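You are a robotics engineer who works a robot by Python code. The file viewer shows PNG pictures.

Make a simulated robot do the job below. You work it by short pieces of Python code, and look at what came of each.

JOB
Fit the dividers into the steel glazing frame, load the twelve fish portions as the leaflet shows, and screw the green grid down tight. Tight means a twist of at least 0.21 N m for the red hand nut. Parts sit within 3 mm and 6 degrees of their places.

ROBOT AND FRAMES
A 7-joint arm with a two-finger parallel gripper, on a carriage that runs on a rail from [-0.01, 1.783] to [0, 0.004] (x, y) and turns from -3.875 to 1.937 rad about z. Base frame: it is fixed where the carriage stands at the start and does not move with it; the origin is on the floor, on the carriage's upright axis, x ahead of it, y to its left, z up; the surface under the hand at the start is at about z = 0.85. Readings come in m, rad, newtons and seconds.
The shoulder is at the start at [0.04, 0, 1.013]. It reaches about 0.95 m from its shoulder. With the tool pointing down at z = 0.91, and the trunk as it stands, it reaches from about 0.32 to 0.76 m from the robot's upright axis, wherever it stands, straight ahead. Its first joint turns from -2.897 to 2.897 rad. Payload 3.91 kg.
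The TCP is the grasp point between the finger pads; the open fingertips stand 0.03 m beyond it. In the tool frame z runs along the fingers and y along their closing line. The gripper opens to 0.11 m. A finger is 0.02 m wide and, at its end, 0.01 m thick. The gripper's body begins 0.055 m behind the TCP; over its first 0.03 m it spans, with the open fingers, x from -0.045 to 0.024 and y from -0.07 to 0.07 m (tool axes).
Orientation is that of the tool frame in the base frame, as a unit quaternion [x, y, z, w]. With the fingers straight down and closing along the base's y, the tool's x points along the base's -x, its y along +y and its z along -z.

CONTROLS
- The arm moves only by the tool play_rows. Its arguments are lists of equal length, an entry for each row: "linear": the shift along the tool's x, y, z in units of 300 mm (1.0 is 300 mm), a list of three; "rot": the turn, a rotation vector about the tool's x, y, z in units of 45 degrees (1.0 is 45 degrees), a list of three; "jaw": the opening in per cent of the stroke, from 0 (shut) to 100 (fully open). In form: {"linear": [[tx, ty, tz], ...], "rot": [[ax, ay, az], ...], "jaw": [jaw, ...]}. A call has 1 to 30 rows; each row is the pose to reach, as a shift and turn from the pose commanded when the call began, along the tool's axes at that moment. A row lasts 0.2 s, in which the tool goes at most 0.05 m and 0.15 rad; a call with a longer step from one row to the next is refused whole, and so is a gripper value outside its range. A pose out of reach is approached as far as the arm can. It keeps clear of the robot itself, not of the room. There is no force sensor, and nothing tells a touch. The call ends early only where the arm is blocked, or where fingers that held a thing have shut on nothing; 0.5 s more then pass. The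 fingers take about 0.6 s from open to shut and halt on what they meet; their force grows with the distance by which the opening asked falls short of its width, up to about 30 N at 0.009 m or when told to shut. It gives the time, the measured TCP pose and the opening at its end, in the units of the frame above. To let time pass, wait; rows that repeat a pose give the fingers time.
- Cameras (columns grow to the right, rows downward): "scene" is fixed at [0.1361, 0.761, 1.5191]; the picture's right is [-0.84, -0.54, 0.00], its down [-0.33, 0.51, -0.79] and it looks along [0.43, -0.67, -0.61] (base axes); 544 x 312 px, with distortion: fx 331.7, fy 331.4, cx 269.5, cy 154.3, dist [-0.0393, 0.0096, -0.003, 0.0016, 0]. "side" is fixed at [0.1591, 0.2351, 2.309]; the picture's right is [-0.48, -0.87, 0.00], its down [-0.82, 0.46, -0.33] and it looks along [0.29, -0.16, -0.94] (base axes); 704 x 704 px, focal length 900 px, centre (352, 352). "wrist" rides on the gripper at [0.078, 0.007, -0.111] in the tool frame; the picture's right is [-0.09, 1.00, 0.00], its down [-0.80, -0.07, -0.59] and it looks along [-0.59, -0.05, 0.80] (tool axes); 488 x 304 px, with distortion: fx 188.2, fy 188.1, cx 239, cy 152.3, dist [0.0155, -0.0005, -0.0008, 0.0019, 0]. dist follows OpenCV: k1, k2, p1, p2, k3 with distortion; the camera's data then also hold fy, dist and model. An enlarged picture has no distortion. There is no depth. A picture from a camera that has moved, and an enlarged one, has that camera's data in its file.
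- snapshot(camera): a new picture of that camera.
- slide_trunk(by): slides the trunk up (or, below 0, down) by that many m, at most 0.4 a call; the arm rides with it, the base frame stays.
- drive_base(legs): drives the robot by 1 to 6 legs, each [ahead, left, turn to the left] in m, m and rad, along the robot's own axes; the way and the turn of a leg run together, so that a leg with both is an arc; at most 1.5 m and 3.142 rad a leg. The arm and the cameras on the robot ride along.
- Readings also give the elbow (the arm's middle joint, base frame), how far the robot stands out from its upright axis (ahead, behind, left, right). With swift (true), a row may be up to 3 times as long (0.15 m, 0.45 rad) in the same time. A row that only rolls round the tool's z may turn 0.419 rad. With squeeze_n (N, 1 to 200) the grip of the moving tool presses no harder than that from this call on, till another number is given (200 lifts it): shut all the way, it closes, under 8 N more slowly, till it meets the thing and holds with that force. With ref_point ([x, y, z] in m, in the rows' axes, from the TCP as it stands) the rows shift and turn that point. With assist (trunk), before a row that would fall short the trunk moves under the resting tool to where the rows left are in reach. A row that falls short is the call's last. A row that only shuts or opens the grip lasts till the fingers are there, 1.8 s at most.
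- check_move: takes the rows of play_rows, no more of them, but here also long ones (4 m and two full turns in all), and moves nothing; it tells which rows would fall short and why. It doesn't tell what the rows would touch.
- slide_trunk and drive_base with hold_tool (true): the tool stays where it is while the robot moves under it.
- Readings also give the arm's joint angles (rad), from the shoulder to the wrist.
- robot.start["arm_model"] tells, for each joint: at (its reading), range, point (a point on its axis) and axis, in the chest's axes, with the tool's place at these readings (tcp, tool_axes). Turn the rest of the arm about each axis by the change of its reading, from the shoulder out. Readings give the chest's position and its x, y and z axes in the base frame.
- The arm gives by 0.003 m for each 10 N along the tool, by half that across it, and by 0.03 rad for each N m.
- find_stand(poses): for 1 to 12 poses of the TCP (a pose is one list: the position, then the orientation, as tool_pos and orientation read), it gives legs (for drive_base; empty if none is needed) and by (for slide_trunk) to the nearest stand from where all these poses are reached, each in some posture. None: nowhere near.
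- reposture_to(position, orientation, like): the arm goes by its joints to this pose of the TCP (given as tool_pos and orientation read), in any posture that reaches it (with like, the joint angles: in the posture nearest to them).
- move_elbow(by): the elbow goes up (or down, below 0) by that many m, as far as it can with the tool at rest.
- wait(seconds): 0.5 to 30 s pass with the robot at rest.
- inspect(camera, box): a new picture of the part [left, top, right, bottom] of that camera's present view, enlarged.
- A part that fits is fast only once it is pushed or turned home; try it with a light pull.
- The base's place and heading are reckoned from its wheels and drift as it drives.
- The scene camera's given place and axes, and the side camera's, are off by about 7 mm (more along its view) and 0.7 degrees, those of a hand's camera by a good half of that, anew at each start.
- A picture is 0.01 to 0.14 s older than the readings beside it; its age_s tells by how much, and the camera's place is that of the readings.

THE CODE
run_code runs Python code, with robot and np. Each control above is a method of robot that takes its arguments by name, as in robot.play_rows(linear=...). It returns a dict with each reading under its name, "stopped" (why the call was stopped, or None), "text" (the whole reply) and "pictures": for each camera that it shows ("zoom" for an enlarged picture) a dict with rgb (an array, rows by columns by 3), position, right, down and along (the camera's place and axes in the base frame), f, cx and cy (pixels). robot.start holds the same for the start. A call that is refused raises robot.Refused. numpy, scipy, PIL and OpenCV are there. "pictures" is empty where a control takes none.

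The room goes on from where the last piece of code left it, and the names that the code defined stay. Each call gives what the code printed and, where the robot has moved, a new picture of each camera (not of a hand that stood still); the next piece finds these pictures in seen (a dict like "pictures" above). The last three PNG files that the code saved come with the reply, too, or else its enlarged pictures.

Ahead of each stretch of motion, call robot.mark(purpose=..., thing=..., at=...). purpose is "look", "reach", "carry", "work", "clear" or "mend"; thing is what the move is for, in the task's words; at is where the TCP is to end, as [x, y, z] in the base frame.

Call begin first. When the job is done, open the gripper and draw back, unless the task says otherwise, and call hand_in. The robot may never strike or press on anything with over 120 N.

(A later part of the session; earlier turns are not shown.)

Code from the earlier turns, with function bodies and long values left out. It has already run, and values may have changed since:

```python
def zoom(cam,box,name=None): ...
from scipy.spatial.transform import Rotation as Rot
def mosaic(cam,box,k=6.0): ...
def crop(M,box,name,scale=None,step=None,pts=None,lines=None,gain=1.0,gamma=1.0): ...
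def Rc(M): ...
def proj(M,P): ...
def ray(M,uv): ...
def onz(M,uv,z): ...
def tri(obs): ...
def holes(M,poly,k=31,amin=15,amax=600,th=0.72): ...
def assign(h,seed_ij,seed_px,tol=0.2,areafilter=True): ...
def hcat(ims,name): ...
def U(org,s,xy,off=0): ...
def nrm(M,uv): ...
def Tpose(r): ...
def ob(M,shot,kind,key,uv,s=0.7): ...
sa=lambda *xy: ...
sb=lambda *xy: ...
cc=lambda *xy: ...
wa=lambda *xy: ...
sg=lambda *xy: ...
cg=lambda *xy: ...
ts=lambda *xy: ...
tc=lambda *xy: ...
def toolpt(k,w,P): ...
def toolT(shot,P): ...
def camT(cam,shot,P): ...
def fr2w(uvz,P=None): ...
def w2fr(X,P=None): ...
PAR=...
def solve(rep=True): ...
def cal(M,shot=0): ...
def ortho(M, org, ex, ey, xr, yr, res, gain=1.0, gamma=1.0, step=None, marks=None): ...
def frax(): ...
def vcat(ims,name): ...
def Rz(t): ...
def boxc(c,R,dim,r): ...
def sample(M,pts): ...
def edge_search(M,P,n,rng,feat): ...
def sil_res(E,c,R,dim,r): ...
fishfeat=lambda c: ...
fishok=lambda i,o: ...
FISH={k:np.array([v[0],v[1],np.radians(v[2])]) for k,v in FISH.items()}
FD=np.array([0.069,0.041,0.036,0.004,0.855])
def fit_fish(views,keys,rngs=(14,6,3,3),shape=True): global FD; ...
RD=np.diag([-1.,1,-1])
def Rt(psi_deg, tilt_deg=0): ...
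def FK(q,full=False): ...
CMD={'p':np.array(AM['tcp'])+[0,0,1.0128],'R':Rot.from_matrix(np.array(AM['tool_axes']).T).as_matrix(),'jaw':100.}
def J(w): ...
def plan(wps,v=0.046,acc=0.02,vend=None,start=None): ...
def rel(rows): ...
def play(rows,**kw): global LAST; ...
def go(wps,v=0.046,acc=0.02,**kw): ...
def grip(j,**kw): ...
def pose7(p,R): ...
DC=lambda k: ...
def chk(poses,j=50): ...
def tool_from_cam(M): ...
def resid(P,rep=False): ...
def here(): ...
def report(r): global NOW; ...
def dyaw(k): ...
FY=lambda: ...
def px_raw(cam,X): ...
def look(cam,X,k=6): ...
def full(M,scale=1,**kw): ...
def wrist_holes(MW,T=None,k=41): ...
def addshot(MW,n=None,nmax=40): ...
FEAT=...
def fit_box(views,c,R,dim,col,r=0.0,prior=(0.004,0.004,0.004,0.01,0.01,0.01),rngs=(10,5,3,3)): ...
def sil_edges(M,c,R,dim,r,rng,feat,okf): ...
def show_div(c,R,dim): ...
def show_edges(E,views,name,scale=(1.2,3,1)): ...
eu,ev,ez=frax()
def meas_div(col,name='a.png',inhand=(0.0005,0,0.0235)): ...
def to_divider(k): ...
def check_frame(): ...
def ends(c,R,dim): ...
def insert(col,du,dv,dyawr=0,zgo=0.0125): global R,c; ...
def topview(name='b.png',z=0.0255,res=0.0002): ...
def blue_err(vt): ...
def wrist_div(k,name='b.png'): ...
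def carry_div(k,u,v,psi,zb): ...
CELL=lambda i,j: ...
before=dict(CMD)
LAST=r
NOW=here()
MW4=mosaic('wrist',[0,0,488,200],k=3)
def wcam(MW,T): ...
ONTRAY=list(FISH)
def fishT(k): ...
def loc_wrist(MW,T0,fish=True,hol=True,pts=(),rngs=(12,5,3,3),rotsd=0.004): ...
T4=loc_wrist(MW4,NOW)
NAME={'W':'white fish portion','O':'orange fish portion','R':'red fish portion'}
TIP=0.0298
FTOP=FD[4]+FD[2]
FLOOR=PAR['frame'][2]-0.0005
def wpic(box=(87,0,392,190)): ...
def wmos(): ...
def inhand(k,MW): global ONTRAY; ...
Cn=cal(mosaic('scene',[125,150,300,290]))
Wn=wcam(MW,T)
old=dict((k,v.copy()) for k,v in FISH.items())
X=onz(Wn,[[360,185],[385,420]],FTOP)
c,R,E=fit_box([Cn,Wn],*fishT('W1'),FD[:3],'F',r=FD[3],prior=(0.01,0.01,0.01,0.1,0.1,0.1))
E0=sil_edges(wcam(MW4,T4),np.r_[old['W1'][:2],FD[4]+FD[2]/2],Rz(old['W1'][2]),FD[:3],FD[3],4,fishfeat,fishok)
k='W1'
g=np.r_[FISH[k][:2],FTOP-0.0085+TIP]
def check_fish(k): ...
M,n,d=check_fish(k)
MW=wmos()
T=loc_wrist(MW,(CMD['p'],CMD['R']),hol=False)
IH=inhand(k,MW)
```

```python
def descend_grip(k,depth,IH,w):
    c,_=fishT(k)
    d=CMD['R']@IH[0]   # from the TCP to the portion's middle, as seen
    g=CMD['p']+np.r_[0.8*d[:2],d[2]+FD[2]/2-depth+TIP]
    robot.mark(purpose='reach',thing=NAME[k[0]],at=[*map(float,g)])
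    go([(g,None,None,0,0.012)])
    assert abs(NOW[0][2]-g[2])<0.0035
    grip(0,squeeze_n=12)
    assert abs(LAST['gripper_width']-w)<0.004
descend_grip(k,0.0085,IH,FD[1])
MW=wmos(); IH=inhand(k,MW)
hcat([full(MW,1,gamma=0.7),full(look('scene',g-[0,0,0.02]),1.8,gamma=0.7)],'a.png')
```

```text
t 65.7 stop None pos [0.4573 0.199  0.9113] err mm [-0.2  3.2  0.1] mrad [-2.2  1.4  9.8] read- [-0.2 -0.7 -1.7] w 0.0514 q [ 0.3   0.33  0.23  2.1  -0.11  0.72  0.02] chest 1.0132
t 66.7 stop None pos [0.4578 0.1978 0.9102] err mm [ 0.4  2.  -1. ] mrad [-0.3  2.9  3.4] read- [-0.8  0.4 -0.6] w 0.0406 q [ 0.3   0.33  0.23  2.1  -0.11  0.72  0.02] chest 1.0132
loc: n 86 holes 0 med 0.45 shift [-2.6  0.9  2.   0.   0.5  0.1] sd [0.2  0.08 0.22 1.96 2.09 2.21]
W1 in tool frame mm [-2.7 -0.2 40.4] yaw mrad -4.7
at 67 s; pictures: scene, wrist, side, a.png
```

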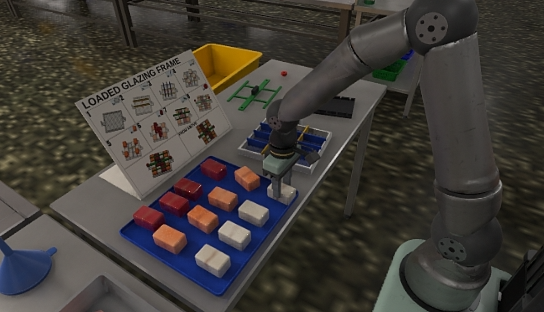

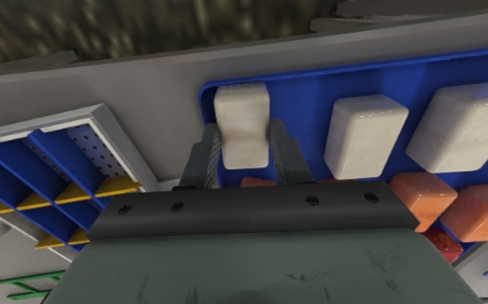

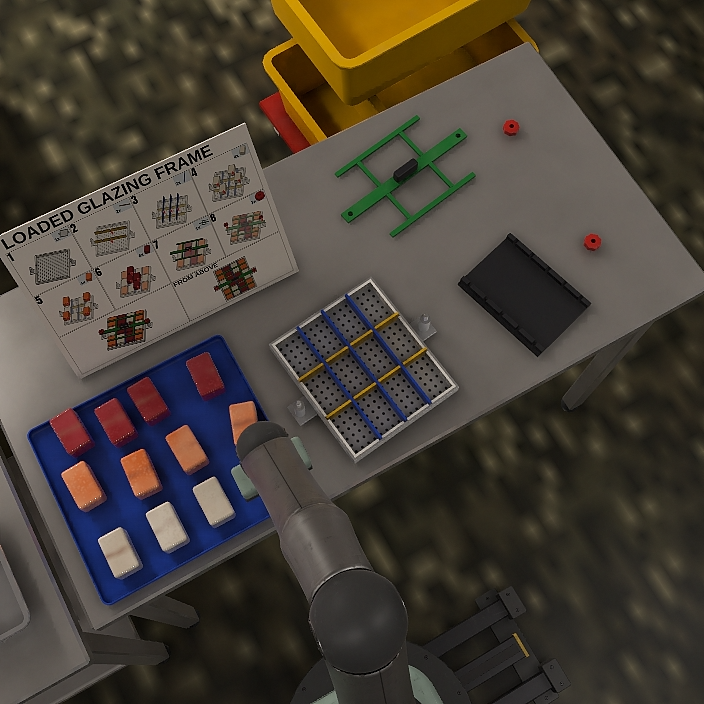

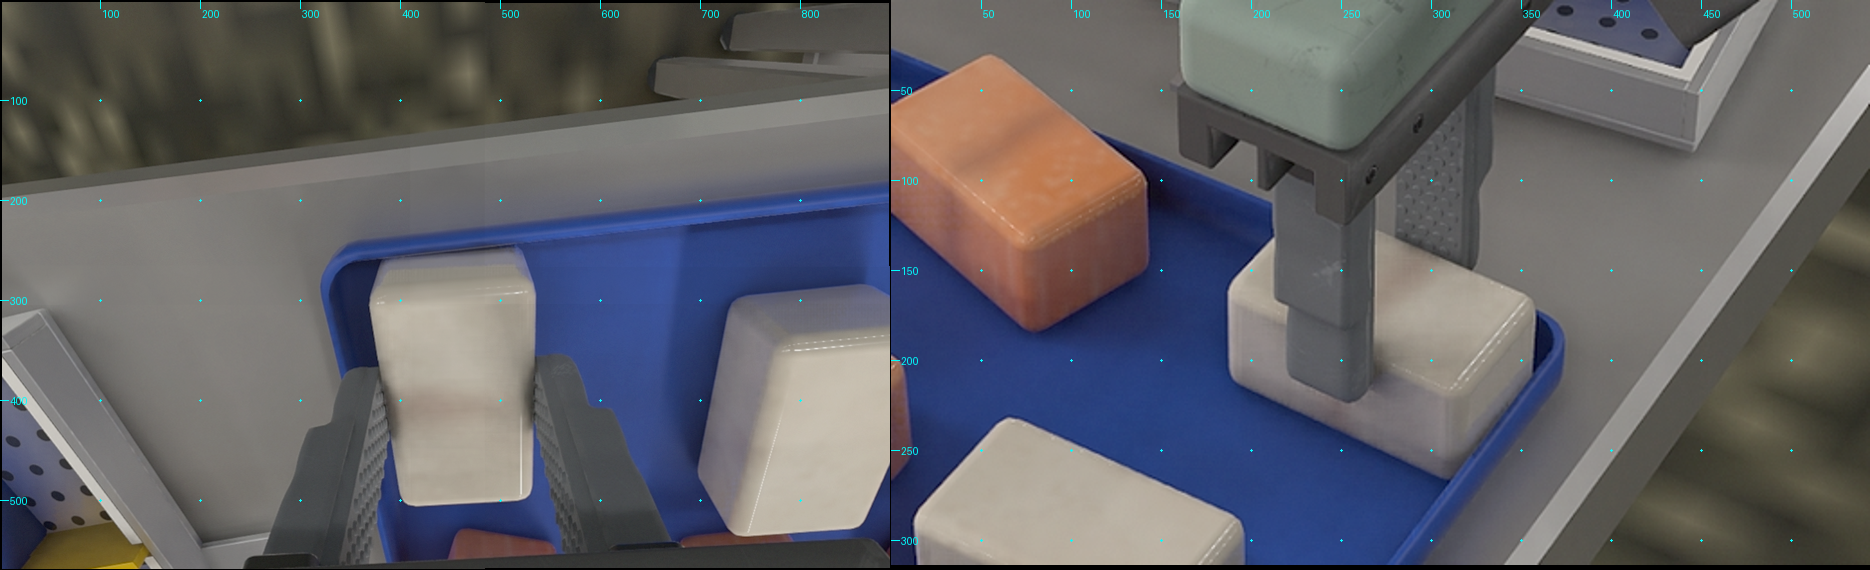

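```python
FEAT['W']=(lambda c:c[...,0]*1.5-c[...,2]*0.5,lambda i,o:(i[:,0]>o[:,0]+12)&(i[:,0]>i[:,2]-15)&(i[:,0]<i[:,2]+45))
FEAT['O']=(lambda c:c[...,0]-c[...,1],lambda i,o:(i[:,0]-i[:,1]>22)&(o[:,0]-o[:,1]<18))
FEAT['R']=(lambda c:c[...,0]-c[...,1],lambda i,o:(i[:,0]-i[:,1]>20)&(o[:,0]-o[:,1]<18))
ZC=0.99
def carry_fish(k,ij,depth,psi,off=(0,0)):
    uv=CELL(*ij)+off; h=FD[2]-depth+TIP
    t=np.r_[fr2w([*uv,0])[:2],FLOOR+0.029+h]; p=CMD['p']
    robot.mark(purpose='carry',thing=NAME[k[0]],at=[float(t[0]),float(t[1]),float(FLOOR+h)])
    if k in ONTRAY: ONTRAY.remove(k)
    go([(np.r_[p[:2],ZC],None,None,0.032),(np.r_[t[:2],ZC],Rt(psi),None,0.032),(t,None,None,0,0.025)],acc=0.016)
    assert LAST['gripper_width']>0.036
def meas_fish(k,ij,depth,turn=0,name='a.png',wrist=True):
    T0=(CMD['p'],CMD['R'])
    c0=CMD['p']-[0,0,FD[2]/2-depth+TIP]; R0=CMD['R']@RD@Rz(np.radians(turn))
    views=[look('side',c0),look('scene',c0)]
    if wrist:
        MW=wmos(); T=loc_wrist(MW,T0,fish=False,rngs=(3,3)); views.append(wcam(MW,T)); c0=c0+T[0]-T0[0]
    c,R,E=fit_box(views,c0,R0,FD[:3],k[0],r=FD[3],prior=(0.003,0.003,0.002,0.01,0.01,0.015),rngs=(8,5,3,3))
    b=w2fr(c-R[:,2]*FD[2]/2); e=b[:2]-CELL(*ij); rv=Rot.from_matrix(Rz(-PAR['frame'][3])@R).as_rotvec()
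    print(k,'off cell mm',(e*1000).round(2),'bottom above floor',round(b[2]*1000+0.5,2),'rot mrad',(rv*1000).round(1), 'in hand',(T[1].T@(c-T[0])*1000).round(1) if wrist else '')
    show_edges(E,views,name,scale=(2,3,1.7))
    return e,b[2]+0.0005,rv
carry_fish('W1',(0,-1.5),0.0085,FY())
e,zb,rv=meas_fish('W1',(0,-1.5),0.0085)
```

```text
t 70.1 stop None pos [ 0.5769 -0.0947  0.9435] err mm [1.6 2.2 0.5] mrad [-2.4  2.3  0.3] read- [-1.  -0.5 -1.4] w 0.0408 q [ 0.64  0.77  0.15  1.22 -0.12  1.16 -0.61] chest 1.0133
loc: n 154 holes 74 med 0.18 shift [ 1.4  1.6  0.5 -3.1  4.5 -0.3] sd [0.08 0.09 0.12 1.01 0.83 0.3 ]
 n 169 med res mm 0.147 sd [0.06 0.05 0.06 4.64 3.33 1.65 0.02] grow -0.24
W1 off cell mm [2.2  1.54] bottom above floor 30.61 rot mrad [16.  -4.6 -6.6] in hand [-0.7 -0.  38.1]
at 70 s; pictures: scene, wrist, side, a.png
```

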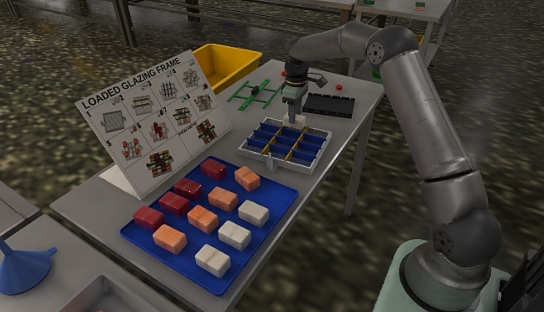

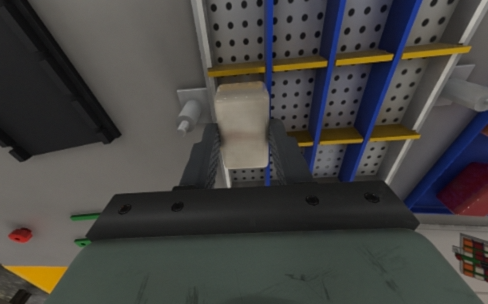

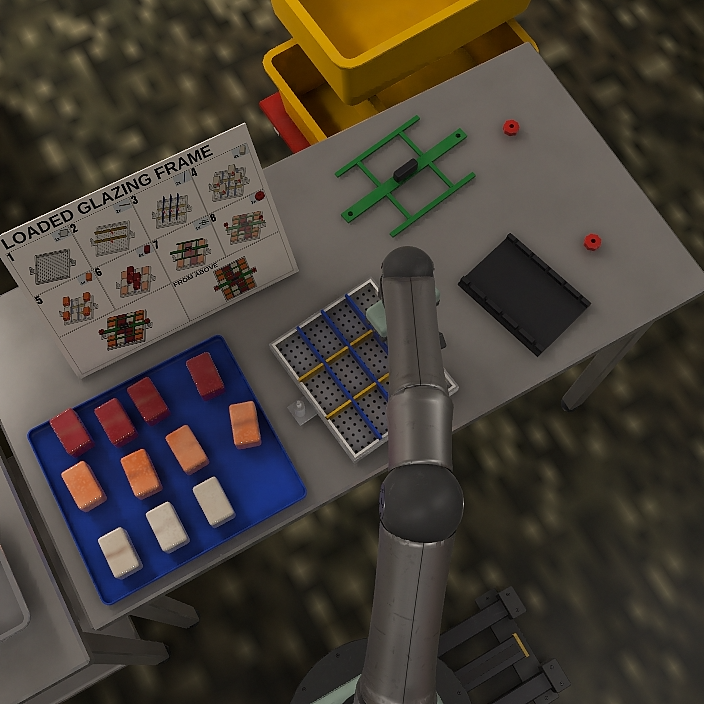

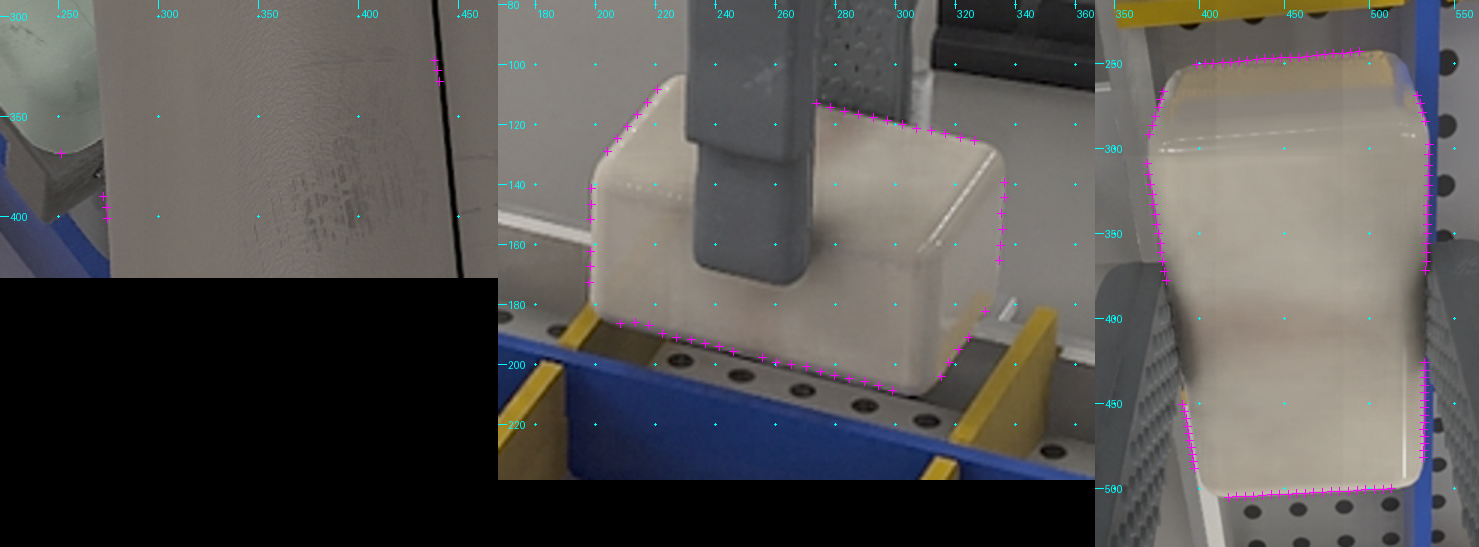

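```python
def lower_fish(e,zb,zend=0.0004,off=(0,0),gain=0.85):
    p=CMD['p']-gain*((e[0]-off[0])*eu+(e[1]-off[1])*ev)
    go([(p-0.004*ez,None,None,0.002,0.006),(p-(zb-zend)*ez,None,None,0,0.011)],acc=0.01)
lower_fish(e,zb)
e2,zb2,rv2=meas_fish('W1',(0,-1.5),0.0095)
```

```text
t 71.5 stop None pos [ 0.5745 -0.0975  0.9137] err mm [0.9 0.9 0.8] mrad [-3.   4.4 -0.8] read- [-0.8  0.3 -0.5] w 0.0408 q [ 0.64  0.8   0.14  1.26 -0.12  1.09 -0.61] chest 1.0133
loc: n 138 holes 66 med 0.14 shift [ 0.5  1.2  1.  -3.9  3.7 -0.5] sd [0.06 0.06 0.1  0.99 0.89 0.29]
 n 89 med res mm 0.059 sd [0.12 0.08 0.17 7.5  5.02 1.39 0.04] grow -0.41
W1 off cell mm [-0.43 -0.57] bottom above floor 0.71 rot mrad [-7.2  3.6 -4. ] in hand [-1.  -0.1 38.3]
at 72 s; pictures: scene, wrist, side, a.png
```

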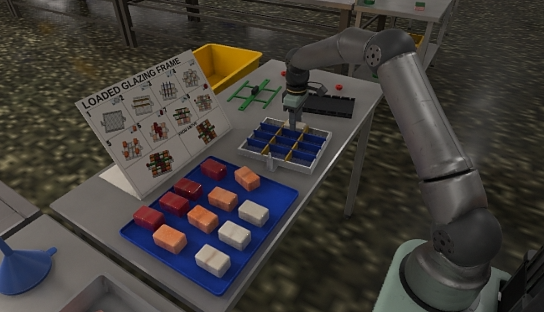

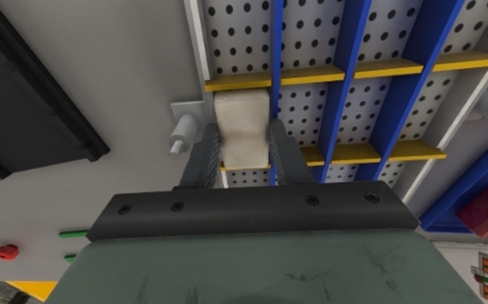

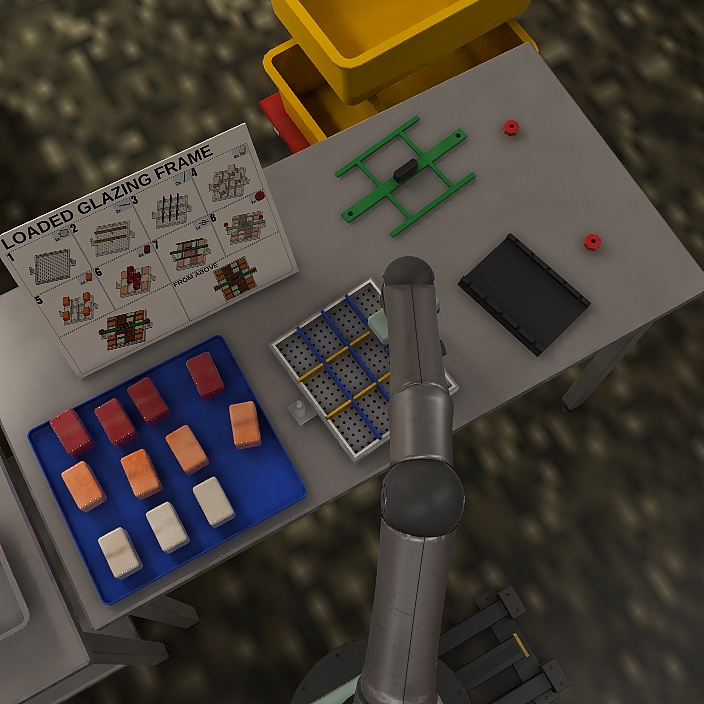

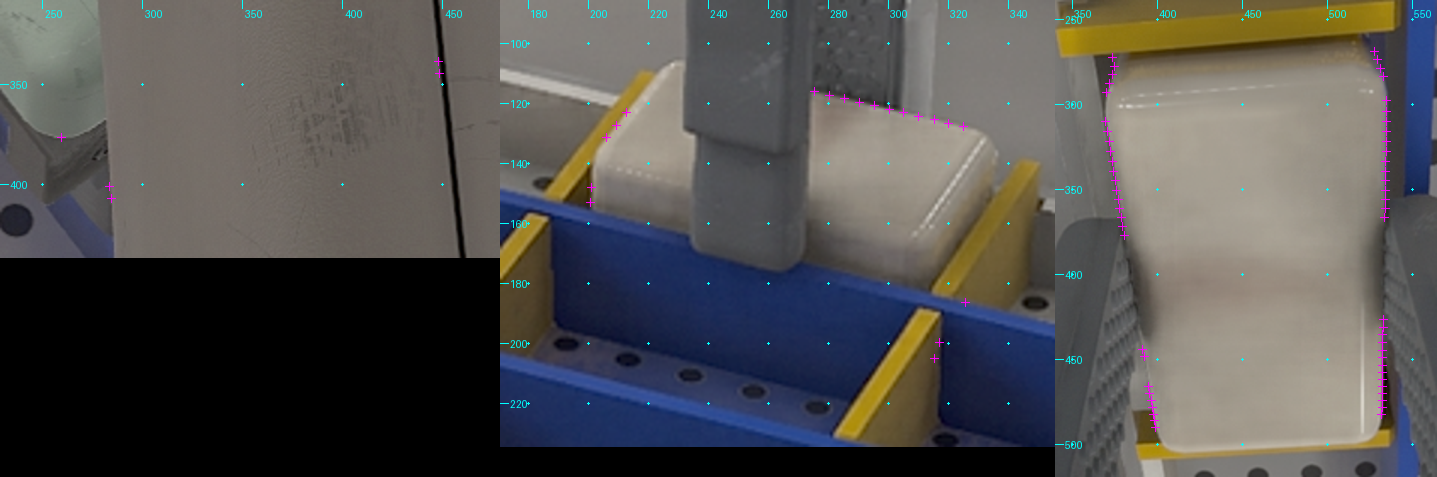

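```python
CMD['p']=CMD['p']+[0.0007,0.0011,0.0005]
PLACED={}
def release_and_reach(kprev,ij,k,turn=0,wrel=0.052,wnext=0.052):
    p=CMD['p']; g=np.r_[FISH[k][:2],0.934]
    robot.mark(purpose='clear',thing=NAME[kprev[0]],at=[float(p[0]),float(p[1]),0.965])
    grip(J(wrel)); PLACED[kprev]=ij
    robot.mark(purpose='reach',thing=NAME[k[0]],at=[float(g[0]),float(g[1]),0.912])
    go([(np.r_[p[:2],0.972],None,None,0.03),(np.r_[g[:2],0.968],Rt(np.degrees(FISH[k][2])+turn),J(wnext),0.03),(g,None,None,0,0.025)])
def pregrasp(k):
    M,n,d=check_fish(k)
    MW=wmos(); T=loc_wrist(MW,(CMD['p'],CMD['R']),hol=False)
    Ew=sil_edges(wcam(MW,T),*fishT(k),FD[:3],FD[3],4,fishfeat,fishok); rw=sil_res(Ew,*fishT(k),FD[:3],FD[3])
    c,R=fishT(k); print('fish from hand mm',((c-T[0])*1000).round(1),'wrist pts',len(rw),'res',np.median(np.abs(rw))*1000)
    hcat([full(MW,1,gamma=0.7),full(M,1.8,gamma=0.7)],'b.png')
    assert len(rw)>40 and np.median(np.abs(rw))<0.0006 and np.abs((c-T[0])[:2]).max()<0.003
    return (CMD['R'].T@(c-T[0]),)
def check_placed(name='c.png'):
    z=robot.inspect(camera='side',box=[262,266,466,470])['pictures']['zoom']; z['cam']='side'; M=cal(z)
    marks=[[CELL(i,j)+np.array(s)*FD[:2]/2 for s in ((1,1),(1,-1),(-1,-1),(-1,1),(1,1))] for i in (-1,0,1) for j in (-1.5,-.5,.5,1.5)]
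    hcat([ortho(M,fr2w([0,0,0.0304]),eu,ev,(-0.13,0.13),(-0.115,0.115),0.0003,gamma=0.7,marks=marks),full(look('scene',fr2w([0,0,0.02]),k=5.5),1.6,gamma=0.7)],name)
release_and_reach('W1',(0,-1.5),'W2')
IH=pregrasp('W2'); check_placed()
```

```text
t 72.1 stop None pos [ 0.5745 -0.0974  0.914 ] err mm [ 0.2 -0.1  0.7] mrad [-3.1  4.1 -0.7] read- [-0.7  0.3 -0.6] w 0.0515 q [ 0.64  0.8   0.14  1.26 -0.12  1.09 -0.61] chest 1.0133
t 75.8 stop None pos [0.4813 0.2991 0.934 ] err mm [ 1.5 -0.  -0. ] mrad [-3.  -0.8  8.9] read- [-0.7 -0.9 -1. ] w 0.0515 q [ 0.07  0.34  0.24  2.   -0.12  0.81  0.22] chest 1.0133
FD [0.0697 0.0419 0.0358 0.0049 0.8549] med res 0.03174144414876817
W2 [0.48   0.2991] 0.38
W2 moved [ 0.2 -0.1 -0.4] points 79
loc: n 378 holes 0 med 0.13 shift [ 0.  -1.3  0.  -2.   2.   8.3] sd [0.08 0.05 0.08 0.6  0.99 0.38]
fish from hand mm [  0.2   1.3 -61.2] wrist pts 118 res 0.028334018095509984
at 76 s; pictures: scene, wrist, side, b.png, c.png
```

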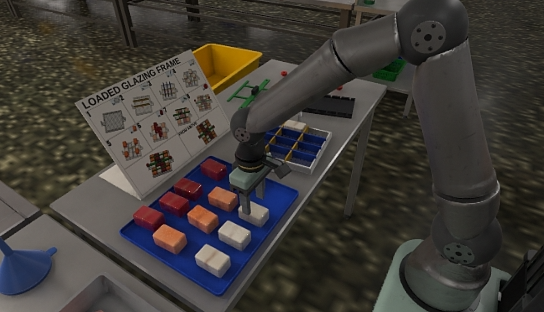

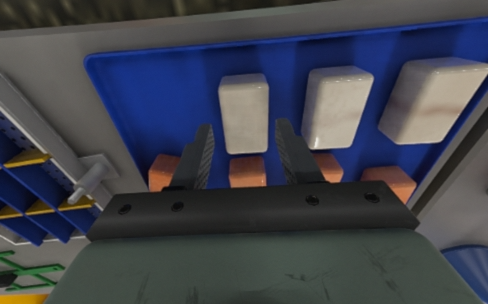

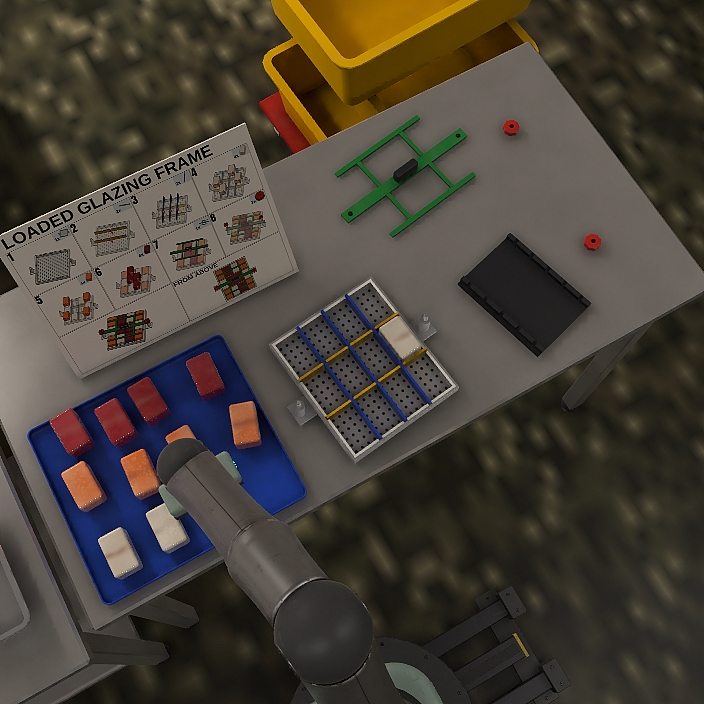

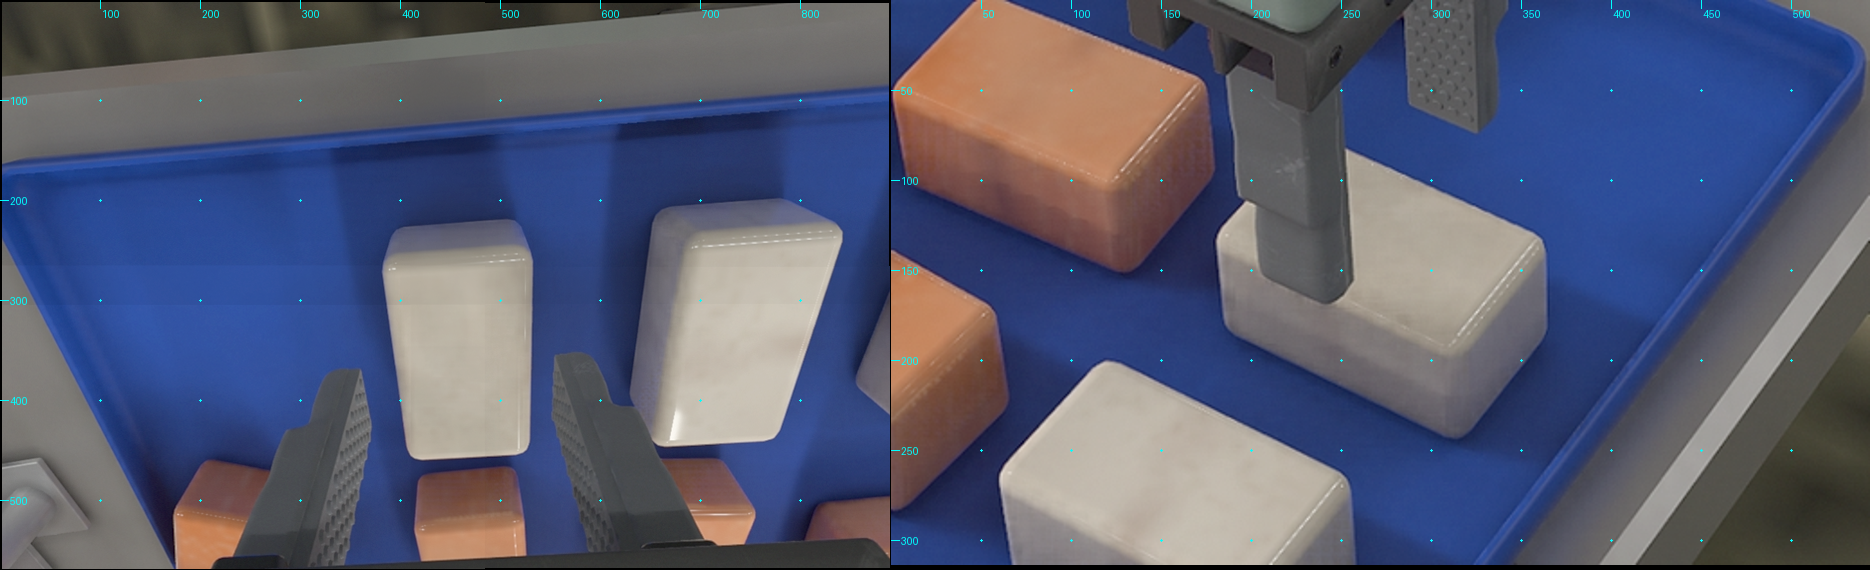

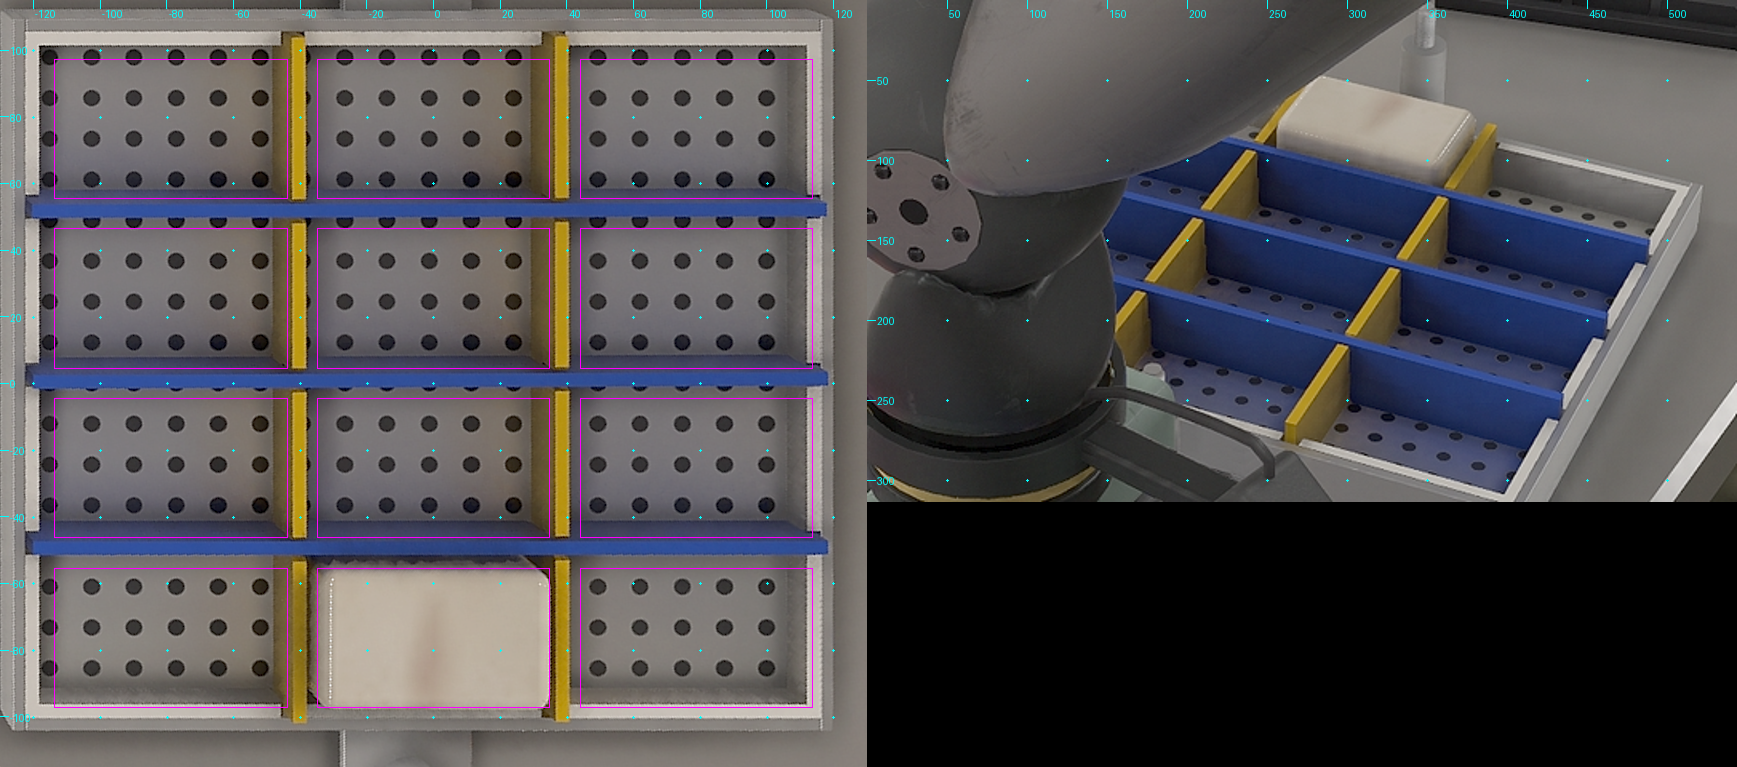

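```python
def meas_fish(k,ij,depth,turn=0,name='a.png'):
    T0=(CMD['p'],CMD['R'])
    c0=CMD['p']-[0,0,FD[2]/2-depth+TIP]; R0=CMD['R']@RD@Rz(-np.radians(turn))
    views=[look('scene',c0)]
    MW=wmos(); T=loc_wrist(MW,T0,fish=False,rngs=(3,3)); views.append(wcam(MW,T)); c0=c0+T[0]-T0[0]
    c,R,E=fit_box(views,c0,R0,FD[:3],k[0],r=FD[3],prior=(0.003,0.003,0.002,0.01,0.01,0.015),rngs=(8,5,3,3))
    b=w2fr(c); e=b[:2]-CELL(*ij); zb=b[2]-FD[2]/2+0.0005; rv=Rot.from_matrix(Rz(-PAR['frame'][3])@R).as_rotvec()
    print(k,'off cell mm',(e*1000).round(2),'bottom above floor',round(zb*1000,2),'rot mrad',(rv*1000).round(1), 'in hand',(T[1].T@(c-T[0])*1000).round(1))
    show_edges(E,views,name,scale=(3,1.7))
    global TIPZ; TIPZ=T[0][2]-TIP-FLOOR
    return e,zb,rv
def place(k,ij,depth=0.008,turn=0,tipmin=0.0265):
    descend_grip(k,depth,IH,FD[1] if turn==0 else FD[0])
    carry_fish(k,ij,depth,FY()+turn)
    e,zb,rv=meas_fish(k,ij,depth+0.0005,turn)
    assert np.abs(e).max()<0.004 and np.abs(rv).max()<0.04 and abs(zb-0.03)<0.003
    zend=max(0.0002,zb-(TIPZ-tipmin))
    lower_fish(e,zb,zend,gain=0.75)
    e,zb,rv=meas_fish(k,ij,depth+0.0005,turn)
    print('tip above floor',TIPZ)
    assert np.linalg.norm(e)<0.0018 and abs(zb-zend)<0.002
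place('W2',(1,-0.5))
release_and_reach('W2',(1,-0.5),'W3')
IH=pregrasp('W3'); check_placed()
```

```text
t 76.8 stop None pos [0.4799 0.3015 0.912 ] err mm [-0.1  1.3 -0.6] mrad [-2.9  0.8  7.1] read- [ 0.7 -1.4 -1.6] w 0.0515 q [ 0.09  0.38  0.27  2.02 -0.15  0.76  0.26] chest 1.0131
t 77.8 stop None pos [0.4798 0.3012 0.9121] err mm [-0.1  1.1 -0.5] mrad [-3.4  0.5  7. ] read- [ 0.7 -1.4 -1.6] w 0.0409 q [ 0.09  0.38  0.27  2.02 -0.15  0.76  0.26] chest 1.0131
t 81.4 stop None pos [ 0.6461 -0.0383  0.9436] err mm [-1.3 -1.4  0.1] mrad [ 1.3 -1.2  4.5] read- [ 1.3  0.3 -1.4] w 0.0409 q [ 0.5   0.89  0.16  1.01 -0.12  1.25 -0.49] chest 1.0131
loc: n 156 holes 75 med 0.15 shift [-0.3 -1.4 -0.1  2.5  0.1  5.8] sd [0.12 0.09 0.08 0.92 1.32 0.3 ]
 n 160 med res mm 0.164 sd [0.06 0.07 0.06 5.64 3.26 2.19 0.03] grow -0.16
W2 off cell mm [-0.03 -1.26] bottom above floor 29.02 rot mrad [13.4 -6.6  1.2] in hand [-0.5  0.  39.6]
t 82.7 stop None pos [ 0.6481 -0.0362  0.9146] err mm [ 0.7 -0.2 -0.1] mrad [1.9 0.  3.9] read- [-1.  -1.1 -1.6] w 0.0409 q [ 0.5   0.91  0.15  1.05 -0.13  1.19 -0.48] chest 1.0131
loc: n 130 holes 62 med 0.15 shift [-0.2 -0.8  0.   0.8  2.5  4. ] sd [0.09 0.05 0.07 0.77 1.41 0.3 ]
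 n 114 med res mm 0.057 sd [0.13 0.06 0.15 5.55 4.5  1.45 0.04] grow -0.42
W2 off cell mm [0.56 0.24] bottom above floor 0.58 rot mrad [7.  3.6 0. ] in hand [-1.   0.  39.3]
tip above floor 0.02801873924558973
t 83.3 stop None pos [ 0.6482 -0.0362  0.9146] err mm [ 0.8 -0.2 -0.1] mrad [ 1.8 -0.   3.9] read- [-1.  -1.1 -1.6] w 0.0516 q [ 0.5   0.91  0.15  1.05 -0.13  1.19 -0.48] chest 1.0131
t 86.7 stop None pos [0.4779 0.3801 0.9327] err mm [-1.4 -0.9 -1.3] mrad [0.2 0.4 8.9] read- [ 1.  -0.6 -0.3] w 0.0516 q [-0.08  0.38  0.27  1.95 -0.13  0.83  0.41] chest 1.0133
FD [0.0697 0.0419 0.0358 0.0049 0.8549] med res 0.023656578216580022
W3 [0.4794 0.3811] 0.34
W3 moved [ 0.1  0.1 -0.9] points 86
loc: n 348 holes 0 med 0.15 shift [-1.4 -2.7  0.  -1.1 -0.1  7.6] sd [0.1  0.05 0.08 0.58 1.47 0.34]
fish from hand mm [  1.5   2.8 -61.2] wrist pts 117 res 0.04314943223988118
at 87 s; pictures: scene, wrist, side, a.png, b.png, c.png
```

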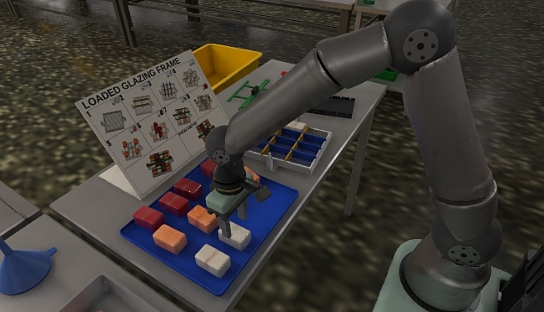

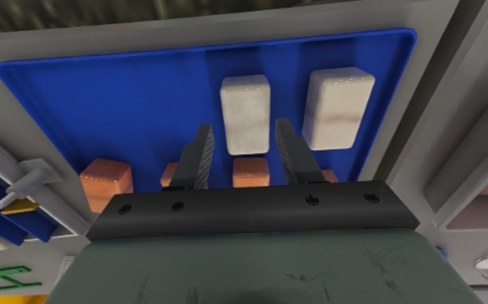

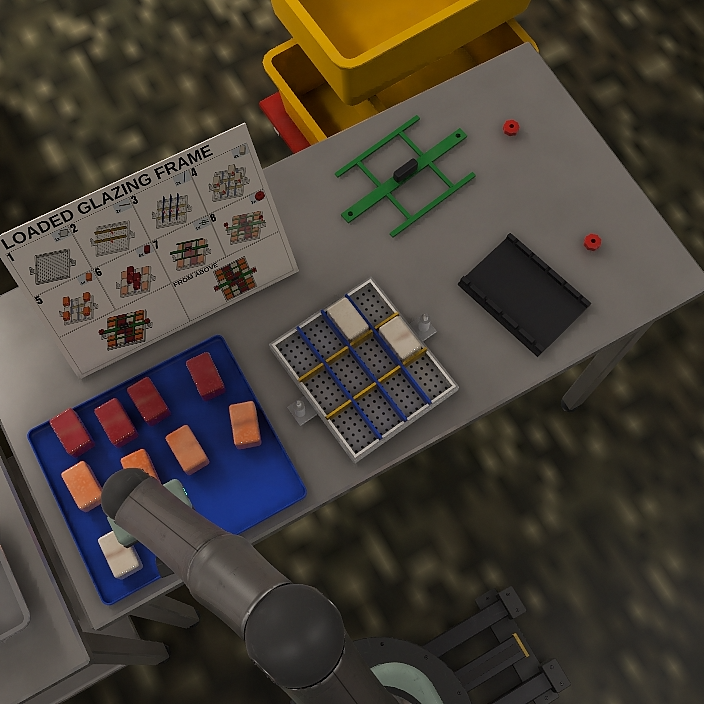

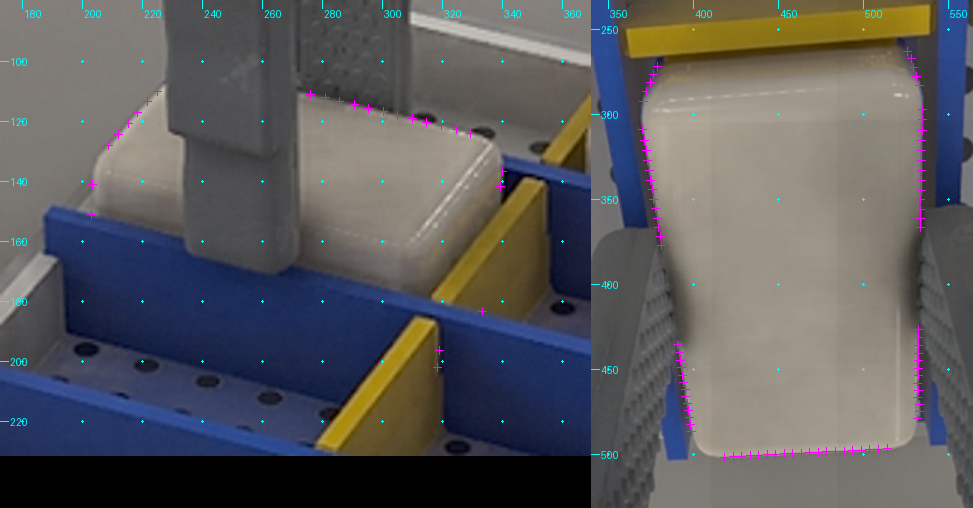

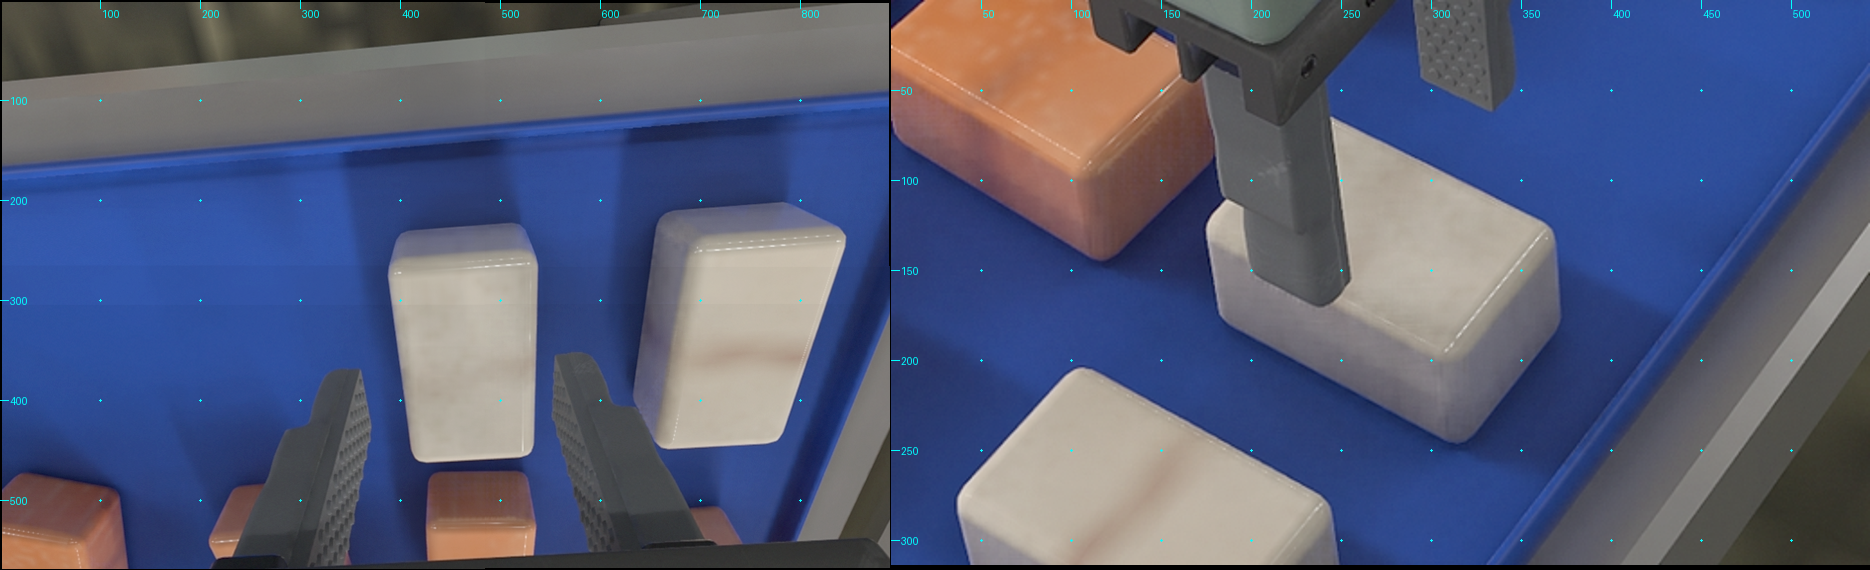

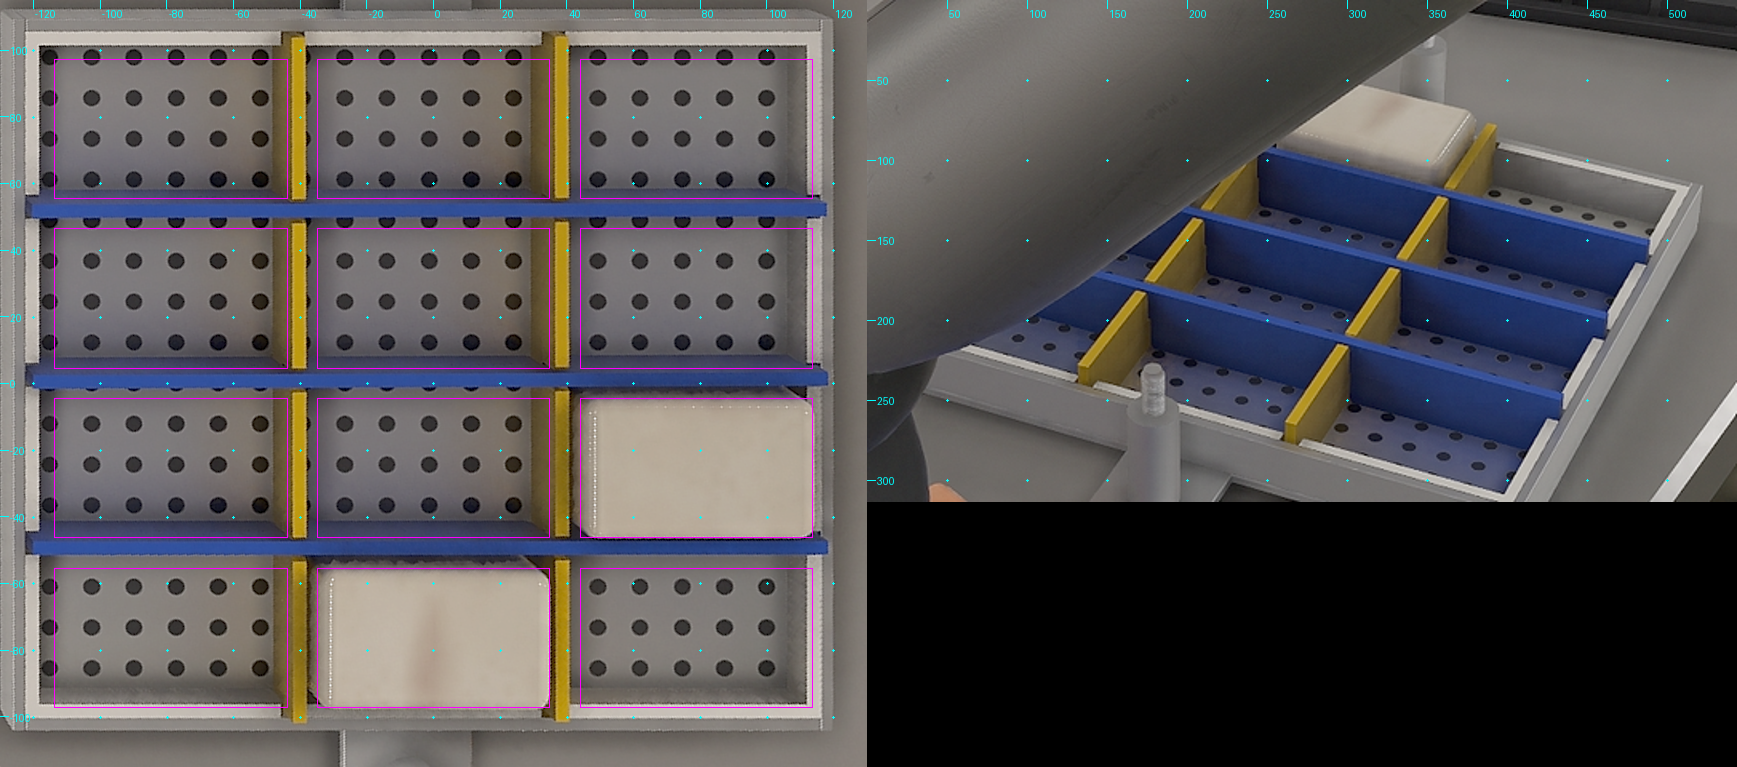

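```python
CMD['p']=CMD['p']+[-0.001,-0.0012,0]; CMD['R']=Rz(0.003)@CMD['R']
place('W3',(-1,0.5))
release_and_reach('W3',(-1,0.5),'W4')
IH=pregrasp('W4'); check_placed()
```

```text
t 87.8 stop None pos [0.4796 0.3824 0.9117] err mm [ 0.1  0.3 -0.8] mrad [-1.4  0.8  7.2] read- [ 0.3  0.  -1.6] w 0.0516 q [-0.1   0.42  0.26  1.96 -0.15  0.78  0.43] chest 1.0133
t 88.7 stop None pos [0.4796 0.3815 0.9125] err mm [ 0.2 -0.5 -0. ] mrad [-3.6  0.2 -0.2] read- [-0.1  0.9 -2.3] w 0.0409 q [-0.1   0.42  0.26  1.96 -0.15  0.78  0.43] chest 1.0133
t 92.1 stop None pos [ 0.4839 -0.0036  0.9434] err mm [-0.9  1.7 -0.1] mrad [ 0.3  1.4 -4.3] read- [-0.9  0.3 -1.6] w 0.0408 q [ 0.57  0.46  0.09  1.78 -0.05  0.91 -0.58] chest 1.0131
loc: n 120 holes 57 med 0.22 shift [-1.4  0.8  0.2 -0.2  0.5 -2.4] sd [0.11 0.16 0.1  1.39 1.22 0.6 ]
 n 174 med res mm 0.195 sd [0.06 0.07 0.06 5.49 2.99 2.07 0.02] grow -0.21
W3 off cell mm [-1.61  0.95] bottom above floor 29.57 rot mrad [ 7.1 -0.9 -4. ] in hand [ 0.3 -0.  39.3]
t 93.6 stop None pos [ 0.4849 -0.0067  0.9149] err mm [-1.2 -0.9  0.7] mrad [-1.3  1.3 -3.7] read- [ 0.9  0.5 -1.8] w 0.0408 q [ 0.57  0.5   0.09  1.79 -0.06  0.85 -0.57] chest 1.0131
loc: n 94 holes 44 med 0.13 shift [-1.2 -0.6  0.6 -0.2  0.1 -2.6] sd [0.08 0.11 0.08 1.2  1.35 0.64]
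 n 115 med res mm 0.067 sd [0.1  0.06 0.13 5.9  4.68 1.42 0.04] grow -0.48
W3 off cell mm [-0.01 -1.16] bottom above floor 1.14 rot mrad [  8.9 -19.2  -3.2] in hand [-0.1  0.1 38.8]
tip above floor 0.02800675806654318
t 94.1 stop None pos [ 0.4851 -0.0067  0.9148] err mm [-1.  -0.9  0.7] mrad [-1.3  1.  -3.6] read- [ 0.7  0.4 -1.8] w 0.0517 q [ 0.57  0.5   0.09  1.79 -0.06  0.85 -0.57] chest 1.0131
t 97.8 stop None pos [0.4802 0.4623 0.9336] err mm [ 1.5 -0.7 -0.4] mrad [1.  2.9 1.7] read- [-0.2  0.  -0.4] w 0.0517 q [-0.23  0.45  0.3   1.84 -0.16  0.88  0.6 ] chest 1.0131
FD [0.0697 0.0419 0.0358 0.0049 0.8549] med res 0.041587553343929315
W4 [0.4788 0.463 ] 0.37
W4 moved [ 0.1  0.1 -0.1] points 90
loc: n 208 holes 0 med 0.13 shift [ 0.6 -1.6  0.   0.4  5.9  1.6] sd [0.11 0.06 0.16 0.82 1.56 0.44]
fish from hand mm [ -0.5   1.7 -61.2] wrist pts 118 res 0.035812946198307286
at 98 s; pictures: scene, wrist, side, a.png, b.png, c.png
```

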